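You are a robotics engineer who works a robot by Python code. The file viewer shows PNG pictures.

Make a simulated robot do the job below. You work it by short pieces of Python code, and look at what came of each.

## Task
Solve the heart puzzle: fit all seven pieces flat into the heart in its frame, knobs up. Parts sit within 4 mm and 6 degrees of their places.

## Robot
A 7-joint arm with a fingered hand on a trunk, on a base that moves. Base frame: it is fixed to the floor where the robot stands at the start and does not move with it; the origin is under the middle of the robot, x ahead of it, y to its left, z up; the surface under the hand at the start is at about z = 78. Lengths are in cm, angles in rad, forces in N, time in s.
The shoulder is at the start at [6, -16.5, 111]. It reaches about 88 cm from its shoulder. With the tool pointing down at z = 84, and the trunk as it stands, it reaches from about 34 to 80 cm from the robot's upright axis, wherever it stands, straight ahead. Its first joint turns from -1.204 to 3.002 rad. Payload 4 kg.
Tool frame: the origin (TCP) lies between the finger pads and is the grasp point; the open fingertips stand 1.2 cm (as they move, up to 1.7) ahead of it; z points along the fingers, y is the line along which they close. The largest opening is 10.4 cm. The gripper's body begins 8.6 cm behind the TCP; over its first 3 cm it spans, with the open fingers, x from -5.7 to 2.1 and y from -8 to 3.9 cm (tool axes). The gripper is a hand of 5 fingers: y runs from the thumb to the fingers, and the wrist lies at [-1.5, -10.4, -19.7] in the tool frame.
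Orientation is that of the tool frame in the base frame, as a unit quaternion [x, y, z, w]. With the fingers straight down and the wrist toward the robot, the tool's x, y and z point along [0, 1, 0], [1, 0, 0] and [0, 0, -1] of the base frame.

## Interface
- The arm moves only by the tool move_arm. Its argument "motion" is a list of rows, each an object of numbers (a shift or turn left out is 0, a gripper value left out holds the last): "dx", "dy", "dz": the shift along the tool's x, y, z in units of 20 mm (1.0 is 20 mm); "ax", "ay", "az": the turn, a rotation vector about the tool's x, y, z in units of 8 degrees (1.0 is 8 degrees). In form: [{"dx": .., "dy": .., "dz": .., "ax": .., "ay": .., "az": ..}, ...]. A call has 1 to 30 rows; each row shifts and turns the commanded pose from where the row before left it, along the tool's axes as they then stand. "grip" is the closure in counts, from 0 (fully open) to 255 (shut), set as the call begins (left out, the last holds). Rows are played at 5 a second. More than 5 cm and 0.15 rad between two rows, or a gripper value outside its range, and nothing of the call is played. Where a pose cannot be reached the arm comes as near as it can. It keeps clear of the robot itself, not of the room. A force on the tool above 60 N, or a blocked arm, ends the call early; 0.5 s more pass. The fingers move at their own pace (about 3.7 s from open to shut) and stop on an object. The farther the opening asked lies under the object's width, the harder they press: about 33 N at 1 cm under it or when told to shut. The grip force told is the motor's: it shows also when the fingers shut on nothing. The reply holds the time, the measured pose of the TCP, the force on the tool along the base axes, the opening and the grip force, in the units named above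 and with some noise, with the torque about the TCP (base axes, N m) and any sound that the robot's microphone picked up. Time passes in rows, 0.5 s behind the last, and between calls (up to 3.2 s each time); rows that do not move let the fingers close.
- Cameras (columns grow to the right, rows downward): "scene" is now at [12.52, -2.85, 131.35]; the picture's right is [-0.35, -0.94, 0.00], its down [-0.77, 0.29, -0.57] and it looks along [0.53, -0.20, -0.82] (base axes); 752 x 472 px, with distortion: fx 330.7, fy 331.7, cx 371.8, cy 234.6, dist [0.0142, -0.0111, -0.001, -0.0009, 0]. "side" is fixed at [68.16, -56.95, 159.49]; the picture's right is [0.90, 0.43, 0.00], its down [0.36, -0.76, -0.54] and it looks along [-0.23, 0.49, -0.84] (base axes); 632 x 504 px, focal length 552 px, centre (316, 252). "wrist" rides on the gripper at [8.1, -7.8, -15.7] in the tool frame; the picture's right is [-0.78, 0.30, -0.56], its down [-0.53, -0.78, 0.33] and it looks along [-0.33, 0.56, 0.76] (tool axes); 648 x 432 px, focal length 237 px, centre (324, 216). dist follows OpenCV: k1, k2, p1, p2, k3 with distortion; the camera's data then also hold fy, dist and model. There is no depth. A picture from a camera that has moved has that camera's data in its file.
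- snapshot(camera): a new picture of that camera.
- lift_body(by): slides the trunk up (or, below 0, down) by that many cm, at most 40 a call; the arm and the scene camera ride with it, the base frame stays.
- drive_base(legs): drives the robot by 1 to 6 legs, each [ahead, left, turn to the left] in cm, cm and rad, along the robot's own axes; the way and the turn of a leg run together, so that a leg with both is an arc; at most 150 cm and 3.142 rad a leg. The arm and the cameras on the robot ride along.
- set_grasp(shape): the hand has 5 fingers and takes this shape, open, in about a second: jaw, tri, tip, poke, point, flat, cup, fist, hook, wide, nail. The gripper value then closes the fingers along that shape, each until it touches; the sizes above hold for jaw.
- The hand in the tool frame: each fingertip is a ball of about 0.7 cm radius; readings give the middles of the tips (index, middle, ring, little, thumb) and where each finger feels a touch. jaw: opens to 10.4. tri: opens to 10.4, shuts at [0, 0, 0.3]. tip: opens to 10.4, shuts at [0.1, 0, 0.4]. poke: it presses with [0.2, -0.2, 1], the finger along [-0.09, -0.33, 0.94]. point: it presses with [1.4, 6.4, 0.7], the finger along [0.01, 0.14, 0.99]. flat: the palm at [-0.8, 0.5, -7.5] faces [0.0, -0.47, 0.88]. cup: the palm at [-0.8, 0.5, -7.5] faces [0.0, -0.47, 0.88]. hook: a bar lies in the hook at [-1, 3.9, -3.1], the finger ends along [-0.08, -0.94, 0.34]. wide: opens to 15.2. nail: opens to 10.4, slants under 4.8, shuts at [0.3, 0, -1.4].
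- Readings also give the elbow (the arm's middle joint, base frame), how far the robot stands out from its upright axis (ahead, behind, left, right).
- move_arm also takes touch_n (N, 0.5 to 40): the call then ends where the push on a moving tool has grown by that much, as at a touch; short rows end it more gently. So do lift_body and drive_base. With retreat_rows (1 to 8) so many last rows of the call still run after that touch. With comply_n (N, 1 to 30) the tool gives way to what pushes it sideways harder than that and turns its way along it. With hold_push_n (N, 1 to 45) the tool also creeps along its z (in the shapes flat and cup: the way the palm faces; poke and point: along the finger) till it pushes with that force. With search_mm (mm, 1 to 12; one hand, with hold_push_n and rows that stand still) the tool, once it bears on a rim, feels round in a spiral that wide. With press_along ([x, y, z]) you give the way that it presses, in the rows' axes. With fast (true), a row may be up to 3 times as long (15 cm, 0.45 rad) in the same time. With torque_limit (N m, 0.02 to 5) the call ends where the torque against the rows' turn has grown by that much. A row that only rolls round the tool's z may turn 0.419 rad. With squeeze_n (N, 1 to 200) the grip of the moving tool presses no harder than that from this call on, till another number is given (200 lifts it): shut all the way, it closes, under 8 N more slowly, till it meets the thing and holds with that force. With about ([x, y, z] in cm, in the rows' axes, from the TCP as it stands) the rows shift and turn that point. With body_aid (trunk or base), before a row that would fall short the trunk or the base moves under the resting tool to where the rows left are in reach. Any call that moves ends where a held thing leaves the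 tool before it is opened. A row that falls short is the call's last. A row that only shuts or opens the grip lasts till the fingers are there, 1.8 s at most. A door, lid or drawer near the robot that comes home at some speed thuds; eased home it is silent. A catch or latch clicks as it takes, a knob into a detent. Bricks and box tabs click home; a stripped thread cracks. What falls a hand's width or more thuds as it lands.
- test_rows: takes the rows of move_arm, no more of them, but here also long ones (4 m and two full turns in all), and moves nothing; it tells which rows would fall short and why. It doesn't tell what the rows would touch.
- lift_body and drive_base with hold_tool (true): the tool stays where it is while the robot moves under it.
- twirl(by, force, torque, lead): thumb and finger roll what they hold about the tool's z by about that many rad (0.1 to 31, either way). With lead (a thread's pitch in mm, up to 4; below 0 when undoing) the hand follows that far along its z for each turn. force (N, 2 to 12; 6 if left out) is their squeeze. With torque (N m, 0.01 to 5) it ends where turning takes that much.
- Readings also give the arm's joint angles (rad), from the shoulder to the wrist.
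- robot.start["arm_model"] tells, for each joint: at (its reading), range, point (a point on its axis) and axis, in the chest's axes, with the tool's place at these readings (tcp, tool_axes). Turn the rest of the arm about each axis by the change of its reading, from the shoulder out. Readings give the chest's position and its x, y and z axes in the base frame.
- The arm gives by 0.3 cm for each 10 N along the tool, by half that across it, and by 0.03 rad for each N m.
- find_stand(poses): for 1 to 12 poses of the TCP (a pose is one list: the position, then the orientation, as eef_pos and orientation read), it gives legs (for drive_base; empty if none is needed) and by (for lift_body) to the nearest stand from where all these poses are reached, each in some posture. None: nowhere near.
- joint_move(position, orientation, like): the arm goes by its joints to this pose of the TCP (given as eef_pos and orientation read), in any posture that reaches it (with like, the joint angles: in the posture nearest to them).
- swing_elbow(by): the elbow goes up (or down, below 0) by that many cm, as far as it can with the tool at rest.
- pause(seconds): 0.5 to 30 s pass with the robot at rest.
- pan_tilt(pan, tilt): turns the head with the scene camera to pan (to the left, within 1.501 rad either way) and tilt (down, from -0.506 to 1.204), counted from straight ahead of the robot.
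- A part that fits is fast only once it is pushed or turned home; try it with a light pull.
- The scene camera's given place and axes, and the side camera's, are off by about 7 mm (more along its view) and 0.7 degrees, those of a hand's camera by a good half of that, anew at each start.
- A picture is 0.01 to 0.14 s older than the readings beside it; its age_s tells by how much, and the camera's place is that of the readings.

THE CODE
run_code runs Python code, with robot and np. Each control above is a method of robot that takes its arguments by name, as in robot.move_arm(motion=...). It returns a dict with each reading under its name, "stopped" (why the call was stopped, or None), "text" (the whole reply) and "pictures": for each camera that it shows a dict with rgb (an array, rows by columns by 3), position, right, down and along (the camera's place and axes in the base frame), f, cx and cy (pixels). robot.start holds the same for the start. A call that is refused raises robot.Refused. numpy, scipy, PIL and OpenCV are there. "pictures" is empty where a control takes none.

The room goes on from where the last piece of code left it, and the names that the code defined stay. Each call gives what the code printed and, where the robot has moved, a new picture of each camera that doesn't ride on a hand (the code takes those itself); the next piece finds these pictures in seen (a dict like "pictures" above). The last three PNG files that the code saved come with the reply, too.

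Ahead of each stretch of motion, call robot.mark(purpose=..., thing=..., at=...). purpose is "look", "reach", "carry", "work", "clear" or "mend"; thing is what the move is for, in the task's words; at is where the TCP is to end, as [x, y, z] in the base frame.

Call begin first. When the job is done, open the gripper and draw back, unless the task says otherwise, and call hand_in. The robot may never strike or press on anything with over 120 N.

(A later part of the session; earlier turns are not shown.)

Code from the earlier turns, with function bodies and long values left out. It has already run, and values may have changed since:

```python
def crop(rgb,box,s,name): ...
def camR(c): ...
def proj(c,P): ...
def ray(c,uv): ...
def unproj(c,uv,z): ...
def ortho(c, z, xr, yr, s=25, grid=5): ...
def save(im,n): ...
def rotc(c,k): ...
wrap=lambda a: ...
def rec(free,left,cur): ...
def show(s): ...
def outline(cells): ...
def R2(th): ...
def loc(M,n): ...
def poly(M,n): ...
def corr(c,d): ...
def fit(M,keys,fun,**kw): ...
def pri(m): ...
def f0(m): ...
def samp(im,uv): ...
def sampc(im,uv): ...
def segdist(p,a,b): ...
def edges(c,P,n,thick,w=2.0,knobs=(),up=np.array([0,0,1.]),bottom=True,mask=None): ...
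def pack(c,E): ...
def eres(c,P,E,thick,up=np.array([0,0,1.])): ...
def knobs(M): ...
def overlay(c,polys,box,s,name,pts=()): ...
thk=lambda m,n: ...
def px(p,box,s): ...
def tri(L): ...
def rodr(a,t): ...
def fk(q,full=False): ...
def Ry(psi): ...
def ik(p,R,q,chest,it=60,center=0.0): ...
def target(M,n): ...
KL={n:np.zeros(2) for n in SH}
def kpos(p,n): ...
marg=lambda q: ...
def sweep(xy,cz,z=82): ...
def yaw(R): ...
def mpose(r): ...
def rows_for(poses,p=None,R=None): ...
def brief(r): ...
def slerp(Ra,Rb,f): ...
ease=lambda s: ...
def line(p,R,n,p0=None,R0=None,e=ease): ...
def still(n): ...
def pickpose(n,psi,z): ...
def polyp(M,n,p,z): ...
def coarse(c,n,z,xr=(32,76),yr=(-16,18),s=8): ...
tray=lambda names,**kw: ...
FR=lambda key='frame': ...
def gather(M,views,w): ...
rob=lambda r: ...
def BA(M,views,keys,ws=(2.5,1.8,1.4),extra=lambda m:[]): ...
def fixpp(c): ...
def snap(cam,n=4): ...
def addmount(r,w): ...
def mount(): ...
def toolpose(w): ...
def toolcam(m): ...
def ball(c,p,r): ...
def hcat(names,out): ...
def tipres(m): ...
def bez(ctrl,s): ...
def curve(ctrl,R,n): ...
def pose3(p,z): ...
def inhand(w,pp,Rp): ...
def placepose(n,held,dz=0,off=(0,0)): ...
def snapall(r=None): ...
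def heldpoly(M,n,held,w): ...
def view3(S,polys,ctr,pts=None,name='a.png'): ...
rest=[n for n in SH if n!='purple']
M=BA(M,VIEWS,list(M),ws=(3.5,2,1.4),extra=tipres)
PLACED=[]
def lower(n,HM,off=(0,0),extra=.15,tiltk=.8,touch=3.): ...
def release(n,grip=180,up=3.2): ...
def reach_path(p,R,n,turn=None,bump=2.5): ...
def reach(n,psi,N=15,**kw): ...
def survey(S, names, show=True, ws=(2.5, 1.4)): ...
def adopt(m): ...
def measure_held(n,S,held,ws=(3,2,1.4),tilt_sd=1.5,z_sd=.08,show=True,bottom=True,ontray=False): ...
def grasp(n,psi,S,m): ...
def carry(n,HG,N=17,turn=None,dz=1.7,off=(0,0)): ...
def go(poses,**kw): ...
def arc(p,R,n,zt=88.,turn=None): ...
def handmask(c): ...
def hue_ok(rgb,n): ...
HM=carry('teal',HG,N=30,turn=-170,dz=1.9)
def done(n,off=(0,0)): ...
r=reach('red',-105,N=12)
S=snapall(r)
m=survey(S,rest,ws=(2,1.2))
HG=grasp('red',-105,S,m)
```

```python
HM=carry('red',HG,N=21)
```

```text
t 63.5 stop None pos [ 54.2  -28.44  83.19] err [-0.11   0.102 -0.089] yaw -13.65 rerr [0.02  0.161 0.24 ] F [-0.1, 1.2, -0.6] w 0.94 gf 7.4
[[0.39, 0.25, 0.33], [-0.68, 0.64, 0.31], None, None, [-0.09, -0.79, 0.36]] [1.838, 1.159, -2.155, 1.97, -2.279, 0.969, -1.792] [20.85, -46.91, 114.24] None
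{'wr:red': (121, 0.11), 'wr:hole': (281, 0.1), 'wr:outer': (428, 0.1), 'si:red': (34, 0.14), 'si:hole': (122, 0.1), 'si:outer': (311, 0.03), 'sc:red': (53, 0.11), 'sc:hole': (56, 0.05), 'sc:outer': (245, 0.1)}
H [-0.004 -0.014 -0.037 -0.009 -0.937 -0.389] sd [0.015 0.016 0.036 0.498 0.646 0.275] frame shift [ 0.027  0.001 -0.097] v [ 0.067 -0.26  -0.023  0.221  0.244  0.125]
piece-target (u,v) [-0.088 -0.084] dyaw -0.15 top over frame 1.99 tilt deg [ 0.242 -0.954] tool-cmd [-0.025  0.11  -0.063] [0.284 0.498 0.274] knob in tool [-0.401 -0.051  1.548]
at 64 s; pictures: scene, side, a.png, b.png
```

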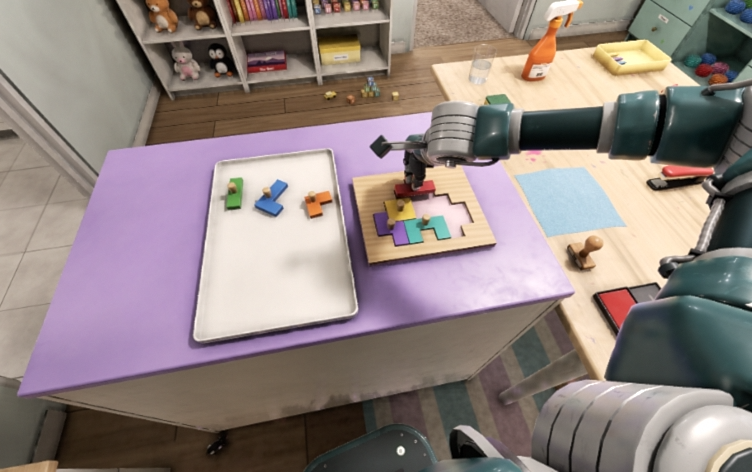

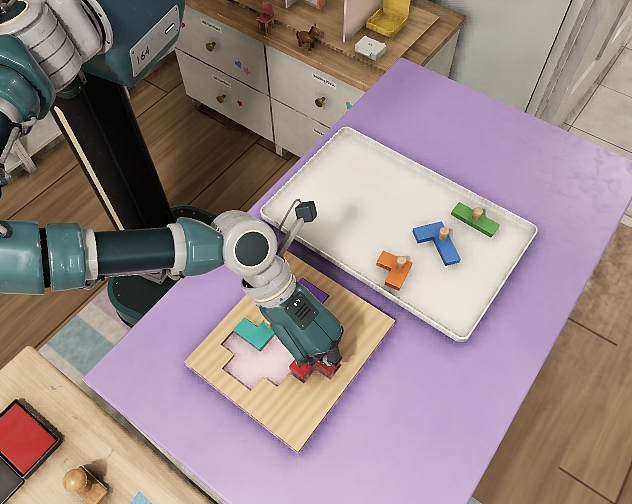

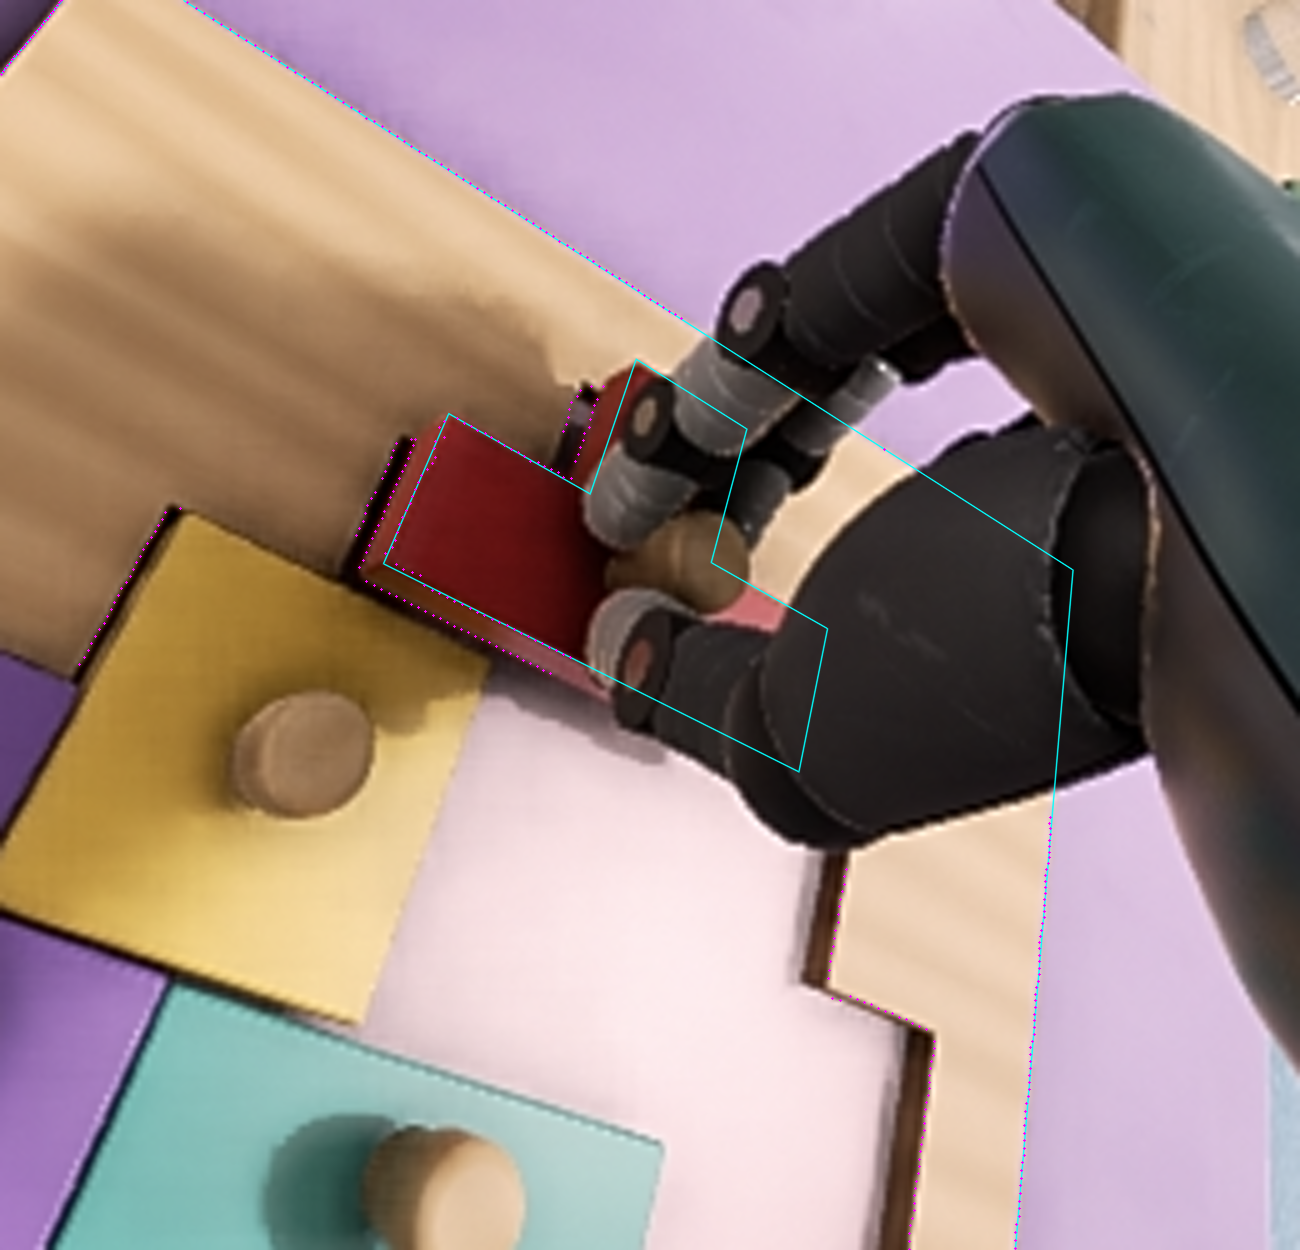

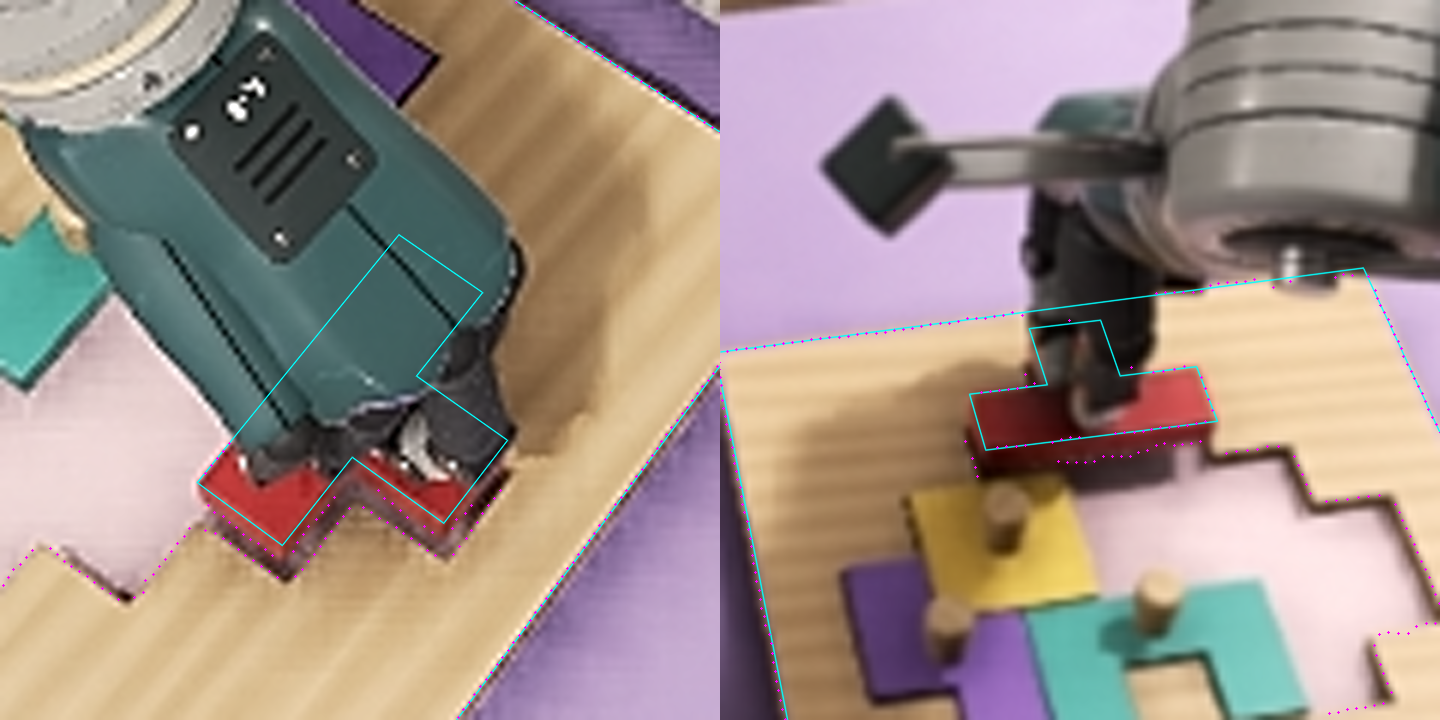

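```python
r=lower('red',HM,off=(0,0.03),extra=.08); S=snapall(r); HM2=measure_held('red',S,HM['held'],bottom=False,ws=(1.5,1.2))
```

```text
t 65.7 stop None pos [ 54.27 -28.64  81.6 ] err [-0.128 -0.012  0.005] yaw -13.65 rerr [0.19  0.183 0.085] F [-0.9, 0.1, -0.3] w 0.89 gf 6.9
mean F [-1.1, -0.03, -0.05] [0.0, 0.01, -0.01] [[0.41, 0.33, 0.25], [-0.78, 0.61, 0.27], None, None, [-0.15, -0.89, 0.33]] None
{'wr:red': (61, 0.14), 'wr:hole': (232, 0.08), 'wr:outer': (459, 0.1), 'si:red': (12, 0.23), 'si:hole': (82, 0.03), 'si:outer': (322, 0.03), 'sc:red': (29, 0.12), 'sc:hole': (50, 0.05), 'sc:outer': (223, 0.08)}
H [ 0.008 -0.038 -0.036 -0.076  0.948  0.554] sd [0.022 0.032 0.051 0.86  0.818 0.446] frame shift [ 0.016  0.012 -0.061] v [ 0.169 -0.166  0.007  0.014  0.242  0.039]
piece-target (u,v) [0.075 0.099] dyaw 0.38 top over frame 0.43 tilt deg [ 0.782 -0.333] tool-cmd [0.004 0.065 0.096] [0.504 0.283 0.132] knob in tool [-0.433 -0.035  1.59 ]
at 66 s; pictures: scene, side, a.png, b.png
```

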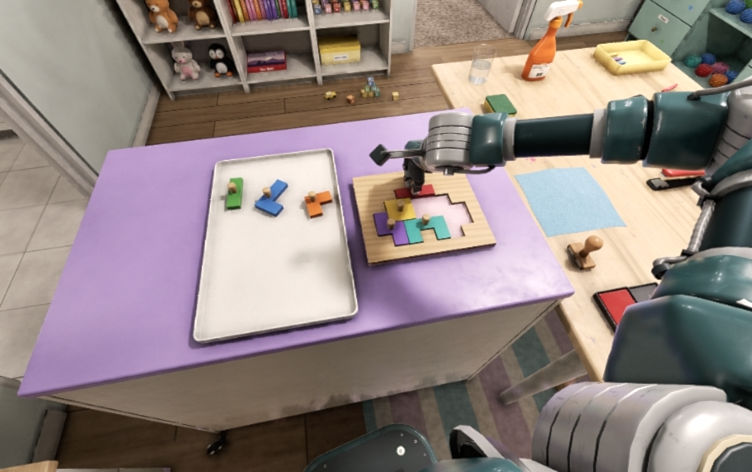

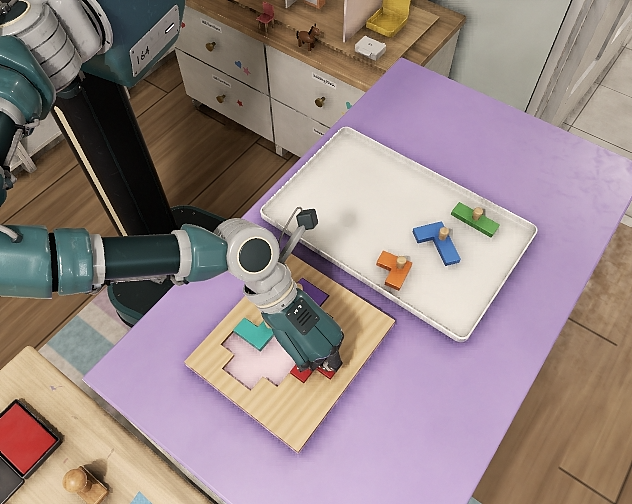

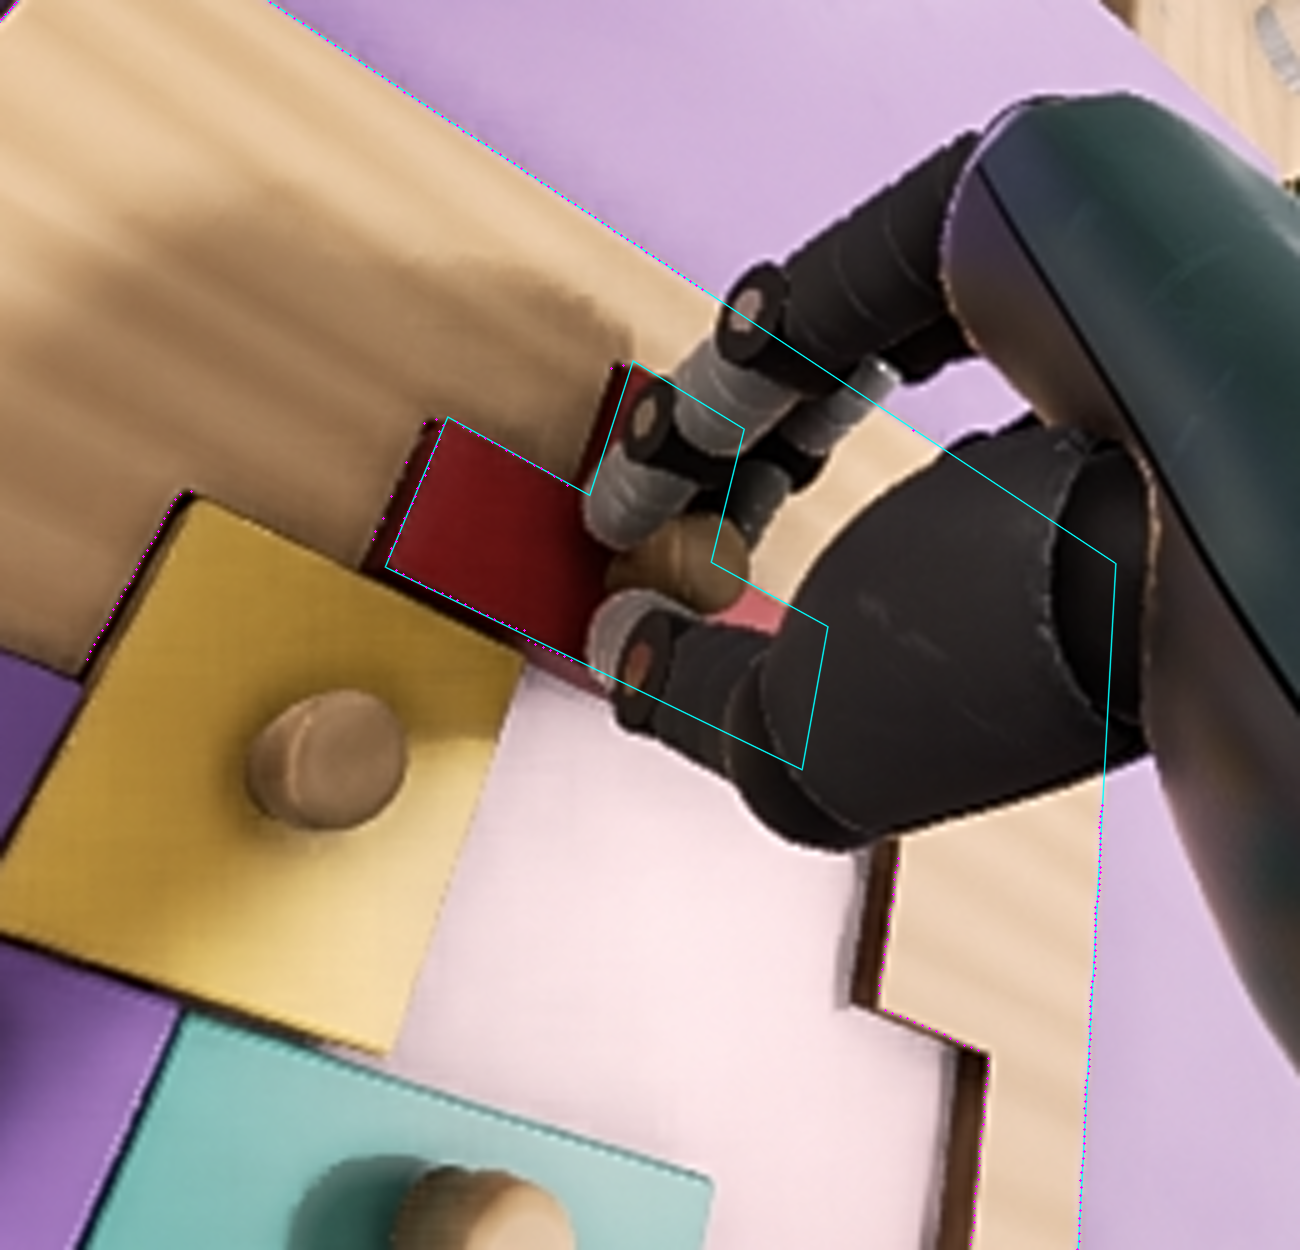

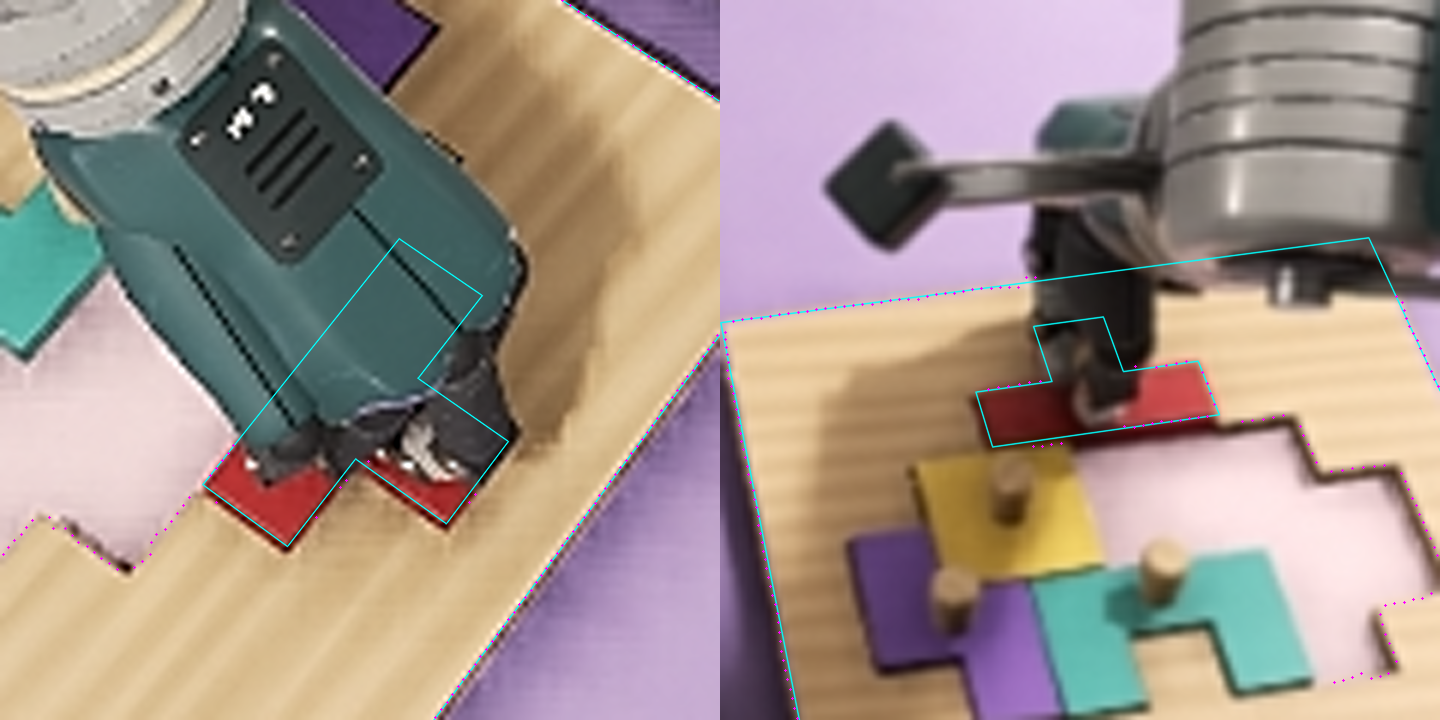

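```python
release('red'); done('red',(0.04,.08))
r=reach('orange',-14,N=11); S=snapall(r); m=survey(S,rest,ws=(2,1.2))
```

```text
t 68.8 stop None pos [ 54.47 -28.68  84.76] err [ 0.072 -0.052 -0.035] yaw -13.65 rerr [0.19  0.183 0.085] F [-0.5, -0.4, 0.0] w 3.08 gf 0.0
t 71.5 stop None pos [59.96 -7.94 84.75] err [-0.128  0.051  0.1  ] yaw -13.81 rerr [0.    0.    0.192] F [0.2, -0.2, 0.8] w 3.08 gf 0.1
[1.756, 0.571, -2.016, 1.78, -2.185, 1.18, -1.475] [34.96, -33.22, 115.99]
green moved [0.006 0.003 0.157] {'wr': (192, 0.07), 'si': (87, 0.05), 'sc': (42, 0.07)}
blue moved [-0.011 -0.036 -0.028] {'wr': (83, 0.08), 'si': (66, 0.1), 'sc': (74, 0.1)}
orange moved [-0.019 -0.003 -0.117] {'wr': (126, 0.19), 'si': (72, 0.08), 'sc': (55, 0.12)}
frame moved [ 0.016  0.008 -0.044] {'wr': (68, 0.07), 'si': (362, 0.03), 'sc': (266, 0.07)}
Ppurple off (u,v) [0.021 0.08 ] -1.07 {'wr': (61, 0.1), 'si': (71, 0.28), 'sc': (27, 0.11)}
Pyellow off (u,v) [ 0.086 -0.004] -0.21 {'wr': (52, 0.14), 'si': (79, 0.07), 'sc': (43, 0.1)}
Pteal off (u,v) [ 0.039 -0.05 ] -0.53 {'si': (95, 0.08), 'sc': (67, 0.14)}
Pred off (u,v) [0.006 0.104] 0.50 {'wr': (49, 0.07), 'si': (65, 0.12), 'sc': (45, 0.15)}
zq-zf [0.401] {'wrist': array([ 0.063, -0.045,  0.078, -0.129,  0.04 , -0.009]), 'side': array([-0.   , -0.001, -0.   , -0.001,  0.   ,  0.   ]), 'scene': array([ 0.003, -0.007,  0.03 ,  0.004,  0.005, -0.003])}
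at 72 s; pictures: scene, side, a.png, b.png
```

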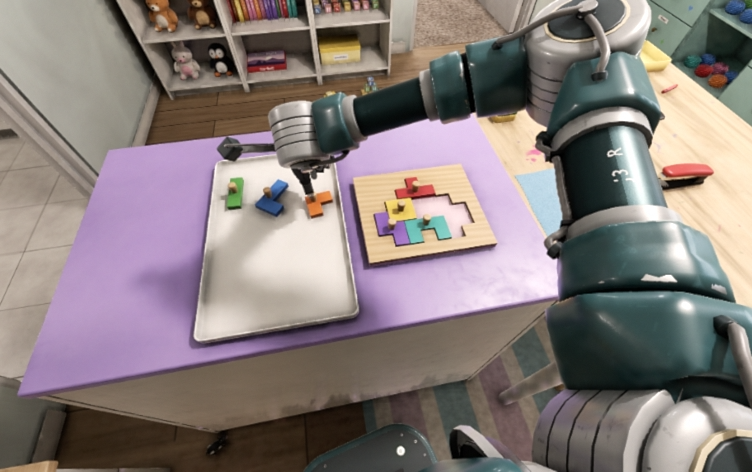

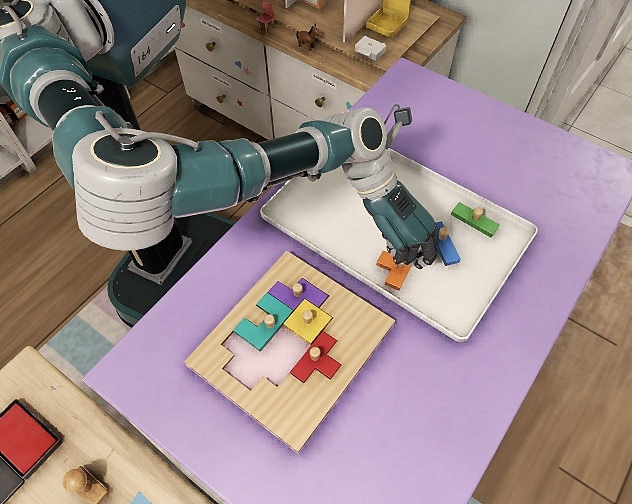

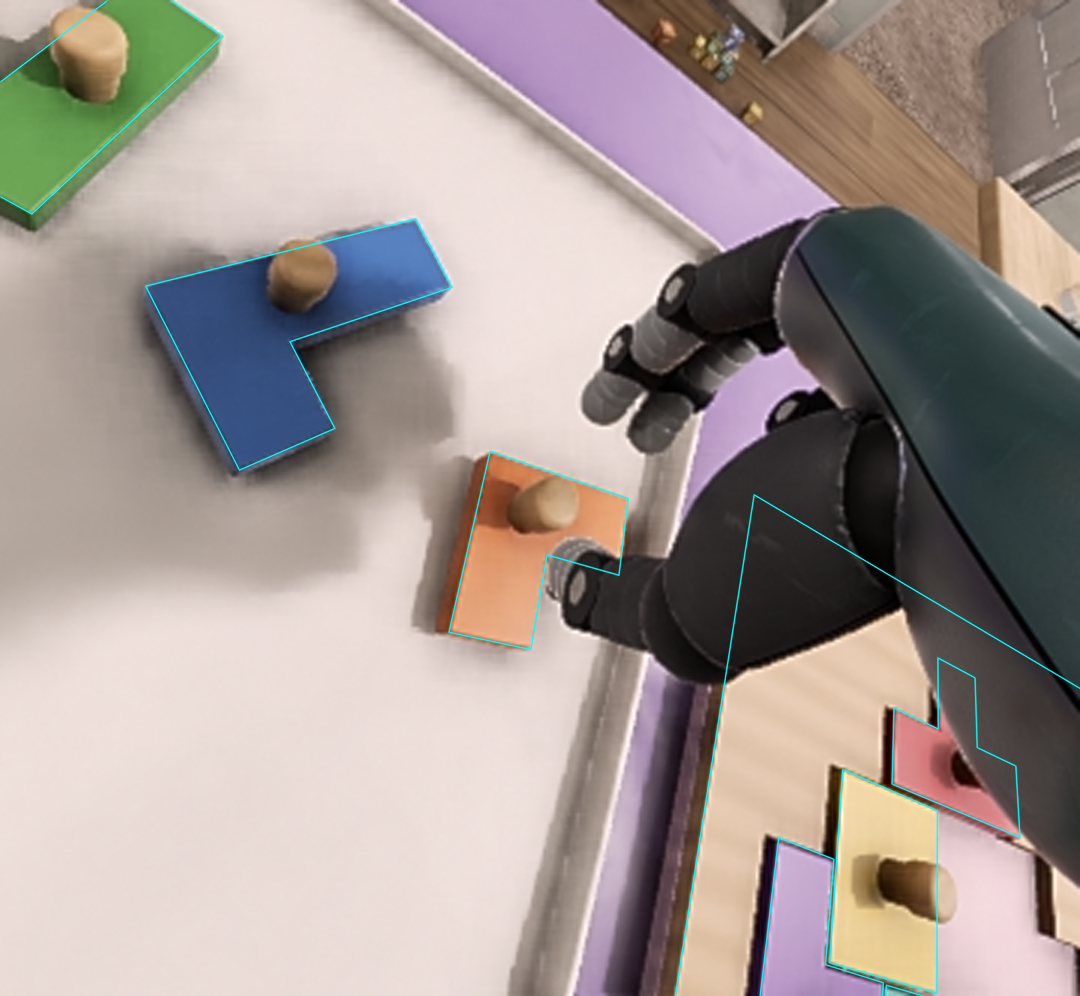

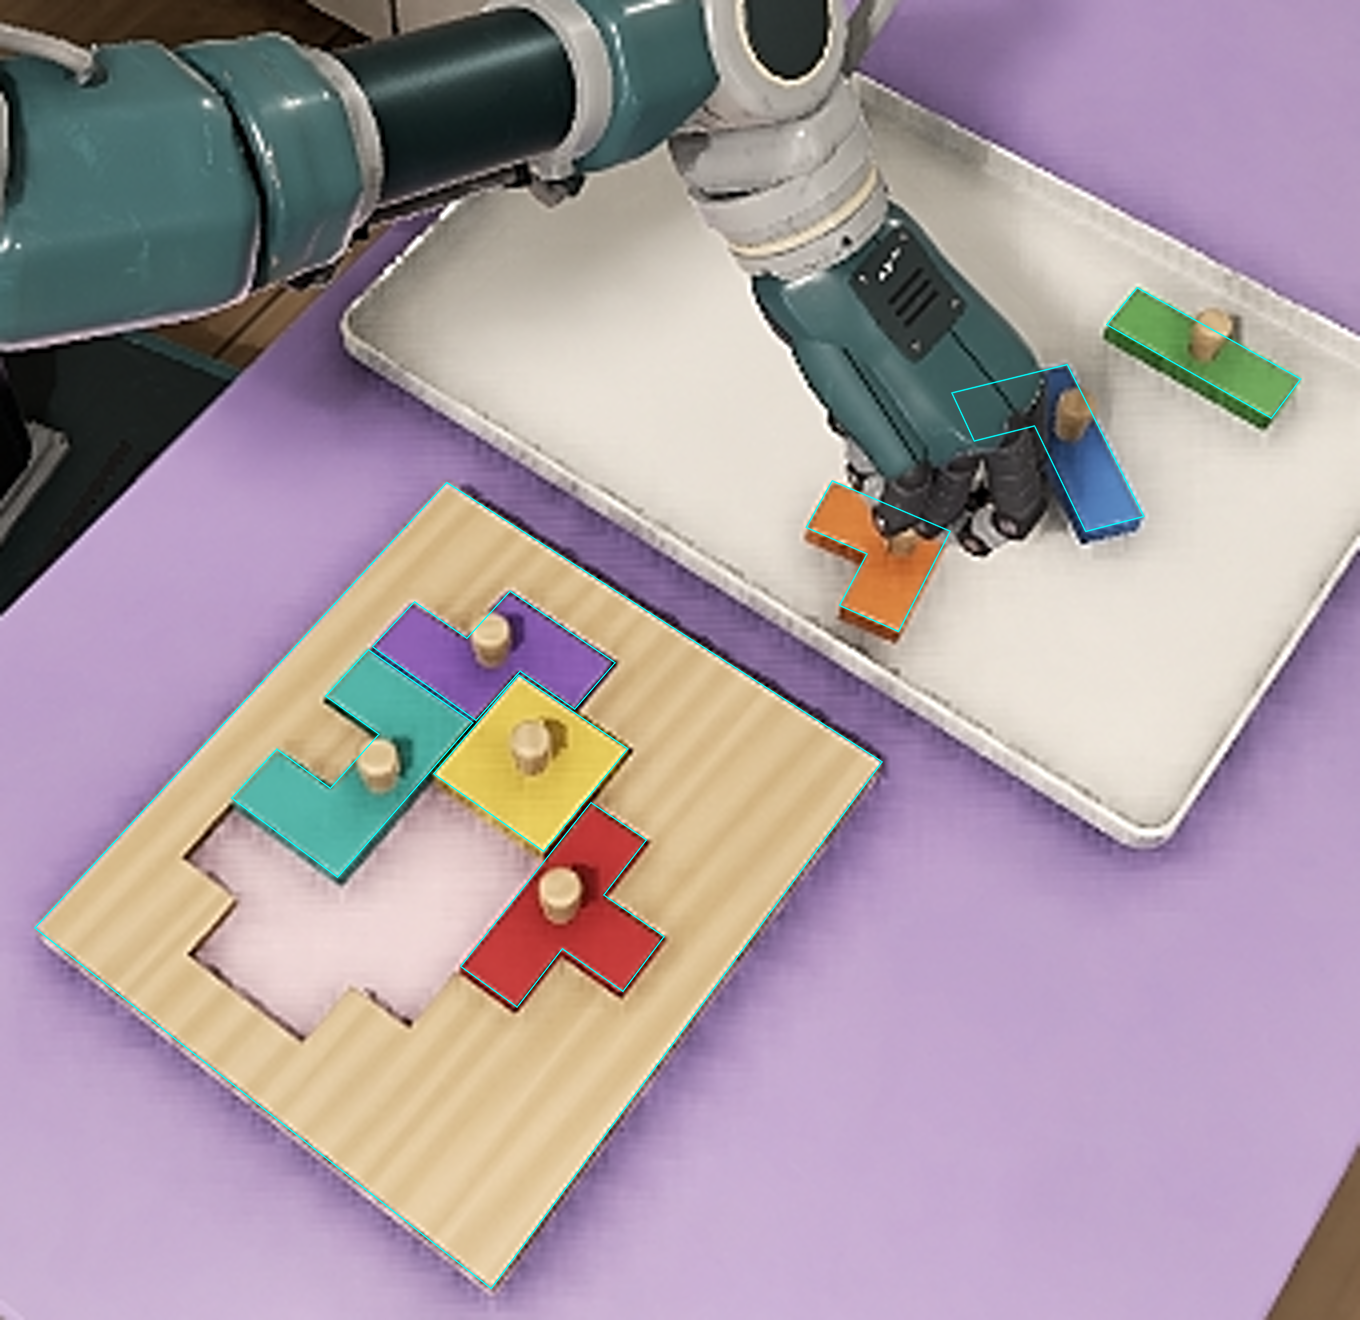

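```python
adopt(m); cw=corr(S['wrist'],m['c_wrist']+m['v_wrist'])
for n,uv in [('orange',(560,501)),('blue',(303,266)),('green',(88,35))]:
    p=unproj(cw,px(uv,(120,100),3),M['zp'][0]+2.1)[0]; print(n,(p[:2]-M[n][:2])@R2(M[n][2]),KL[n])
KL['orange']=np.array([.29,-.29])
HG=grasp('orange',-14,S,m)
```

```text
orange [ 0.359 -0.239] [ 0.32 -0.32]
blue [ 0.047 -0.979] [ 0.   -0.87]
green [ 0.019 -0.097] [0. 0.]
tool-cmd by vision [-0.089  0.005  0.029]
t 73.0 stop None pos [60.04 -7.97 81.06] err [-0.148  0.     0.039] yaw -13.65 rerr [-0.181 -0.141  0.353] F [0.1, -0.2, 0.2] w 3.08 gf 0.0
t 74.7 stop None pos [60.07 -7.94 81.09] err [-0.118  0.03   0.069] yaw -13.65 rerr [-0.181 -0.141  0.353] F [0.3, -0.1, 0.6] w 0.92 gf 7.9
[[0.83, 0.81, 0.29], [-0.97, 1.06, 0.47], [-2.53, -0.68, -5.89], [-3.57, -0.73, -6.51], [0.13, -1.24, 0.21]] [[0.53, 0.47, 0.07], [-0.69, 0.7, 0.12], None, None, [-0.07, -0.64, 0.17]] [0.09, -0.09, 0.26]
{'wr:orange': (101, 0.16), 'wr:hole': (51, 0.09), 'wr:outer': (86, 0.14), 'si:orange': (50, 0.13), 'si:hole': (80, 0.05), 'si:outer': (346, 0.03), 'sc:orange': (52, 0.16), 'sc:hole': (54, 0.03), 'sc:outer': (266, 0.08)}
H [ 0.253 -0.143  0.144  0.562 -1.621 -4.301] sd [0.02  0.018 0.033 0.605 0.641 0.355] frame shift [ 0.002  0.004 -0.029] v [ 0.032 -0.165 -0.013 -0.176 -0.041 -0.026]
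piece-target (u,v) [-27.285  10.88 ] dyaw 4.93 top over frame -0.06 tilt deg [-1.819 -0.369] tool-cmd [-0.043 -0.011  0.031] [-0.117 -0.188  0.295] knob in tool [-0.282  0.155  1.443]
at 75 s; pictures: scene, side, a.png, b.png
```

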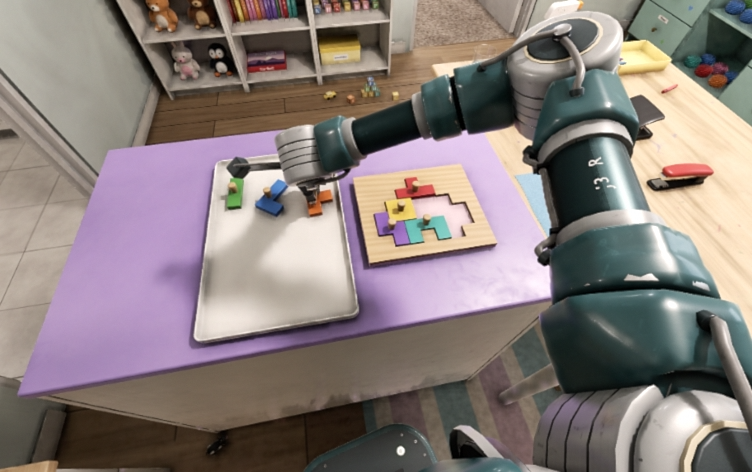

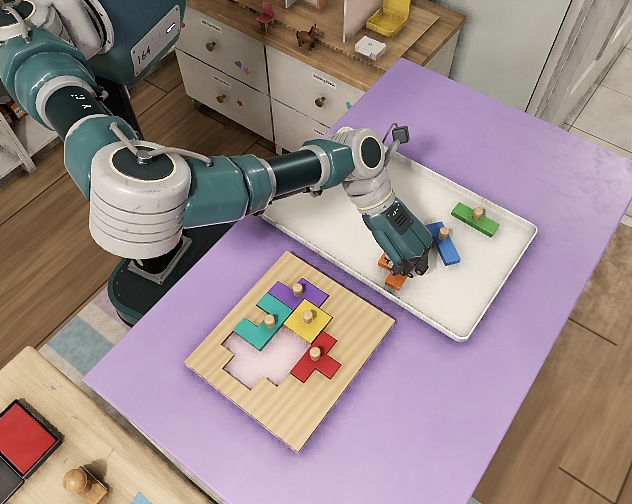

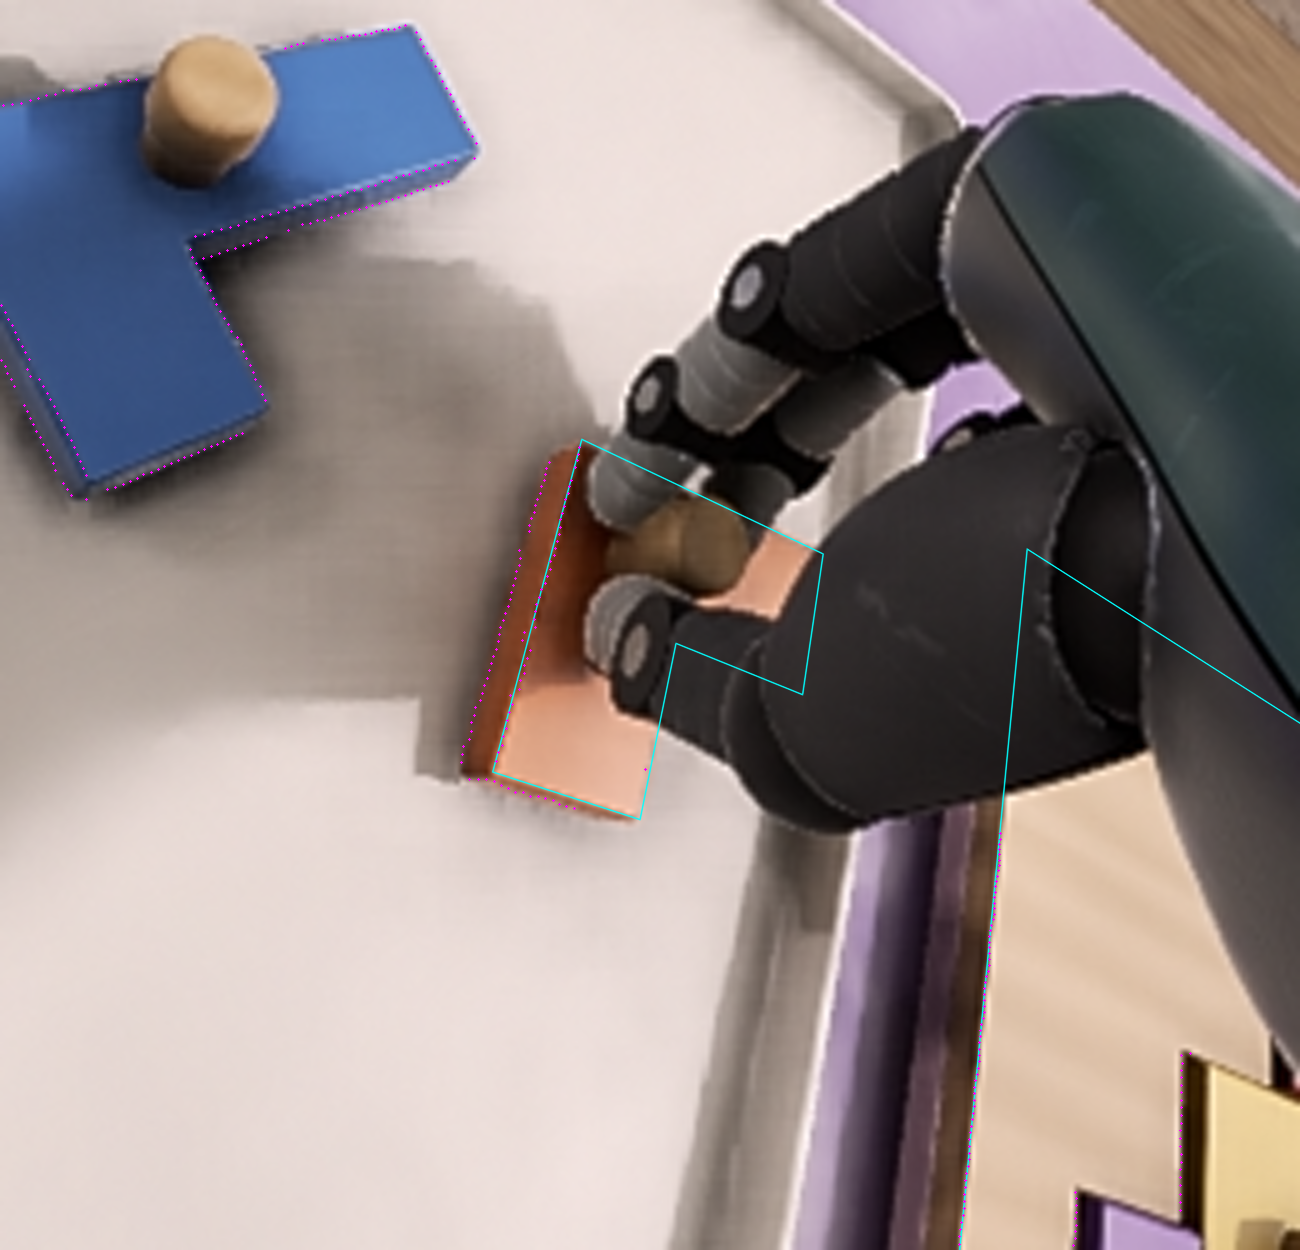

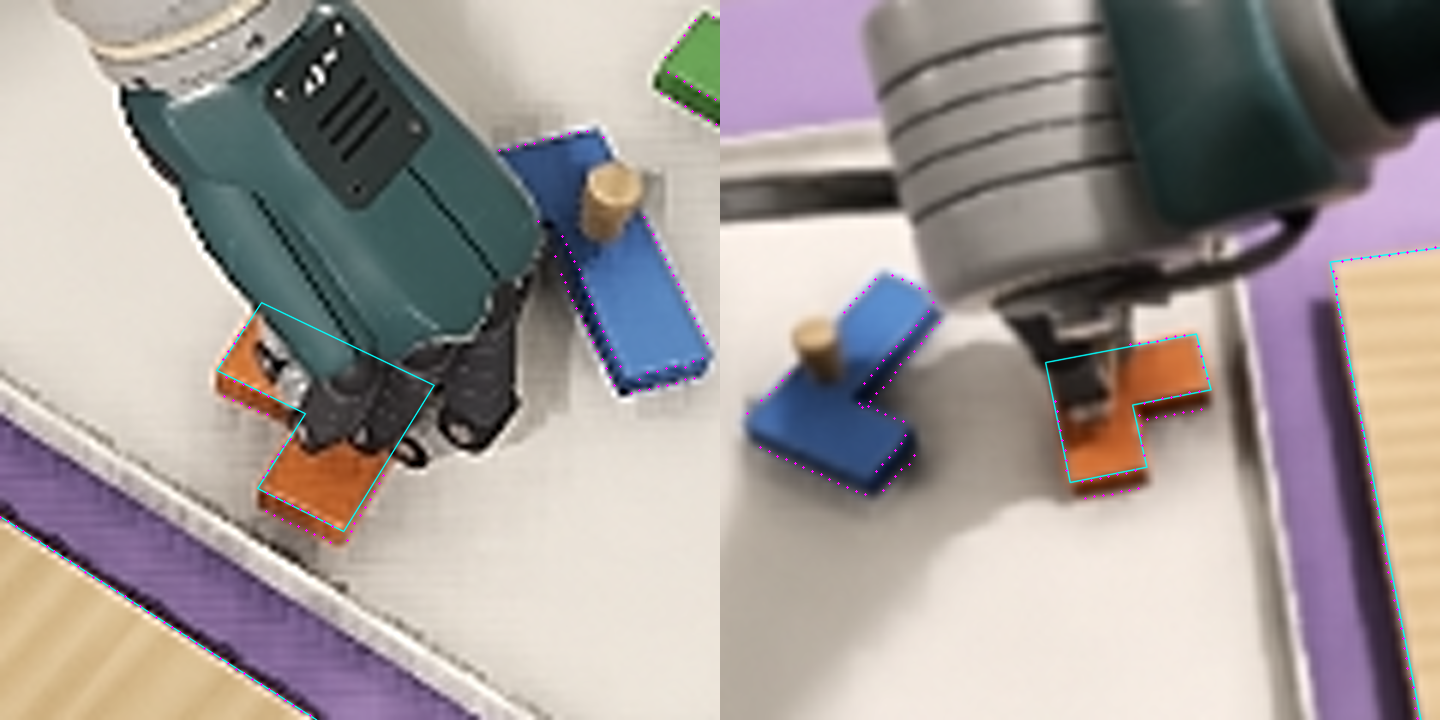

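```python
HM=carry('orange',HG,N=17,off=(.04,-.03))
```

```text
t 78.6 stop None pos [ 43.95 -32.65  83.28] err [-0.117 -0.061  0.083] yaw -18.96 rerr [-0.133  0.186 -0.061] F [0.1, -0.5, -0.1] w 0.88 gf 10.3
[[0.49, 0.62, 0.38], [-0.76, 0.65, 0.14], None, None, [0.04, -0.66, 0.22]] [1.88, 1.51, -2.187, 2.26, -2.407, 1.094, -1.806] [9.87, -50.15, 111.46] None
{'wr:orange': (89, 0.2), 'wr:hole': (182, 0.15), 'wr:outer': (621, 0.1), 'si:orange': (29, 0.11), 'si:hole': (44, 0.09), 'si:outer': (308, 0.03), 'sc:orange': (46, 0.12), 'sc:hole': (19, 0.1), 'sc:outer': (235, 0.07)}
H [ 0.023 -0.037 -0.017  0.049 -2.219 -1.797] sd [0.021 0.026 0.048 0.784 0.927 0.483] frame shift [-0.     0.005  0.011] v [ 0.044 -0.103 -0.174  0.089  0.249  0.179]
piece-target (u,v) [0.07  0.021] dyaw -1.92 top over frame 2.11 tilt deg [-3.464 -0.347] tool-cmd [ 0.037 -0.002  0.043] [0.032 0.432 0.162] knob in tool [-0.301  0.18   1.473]
at 79 s; pictures: scene, side, a.png, b.png
```

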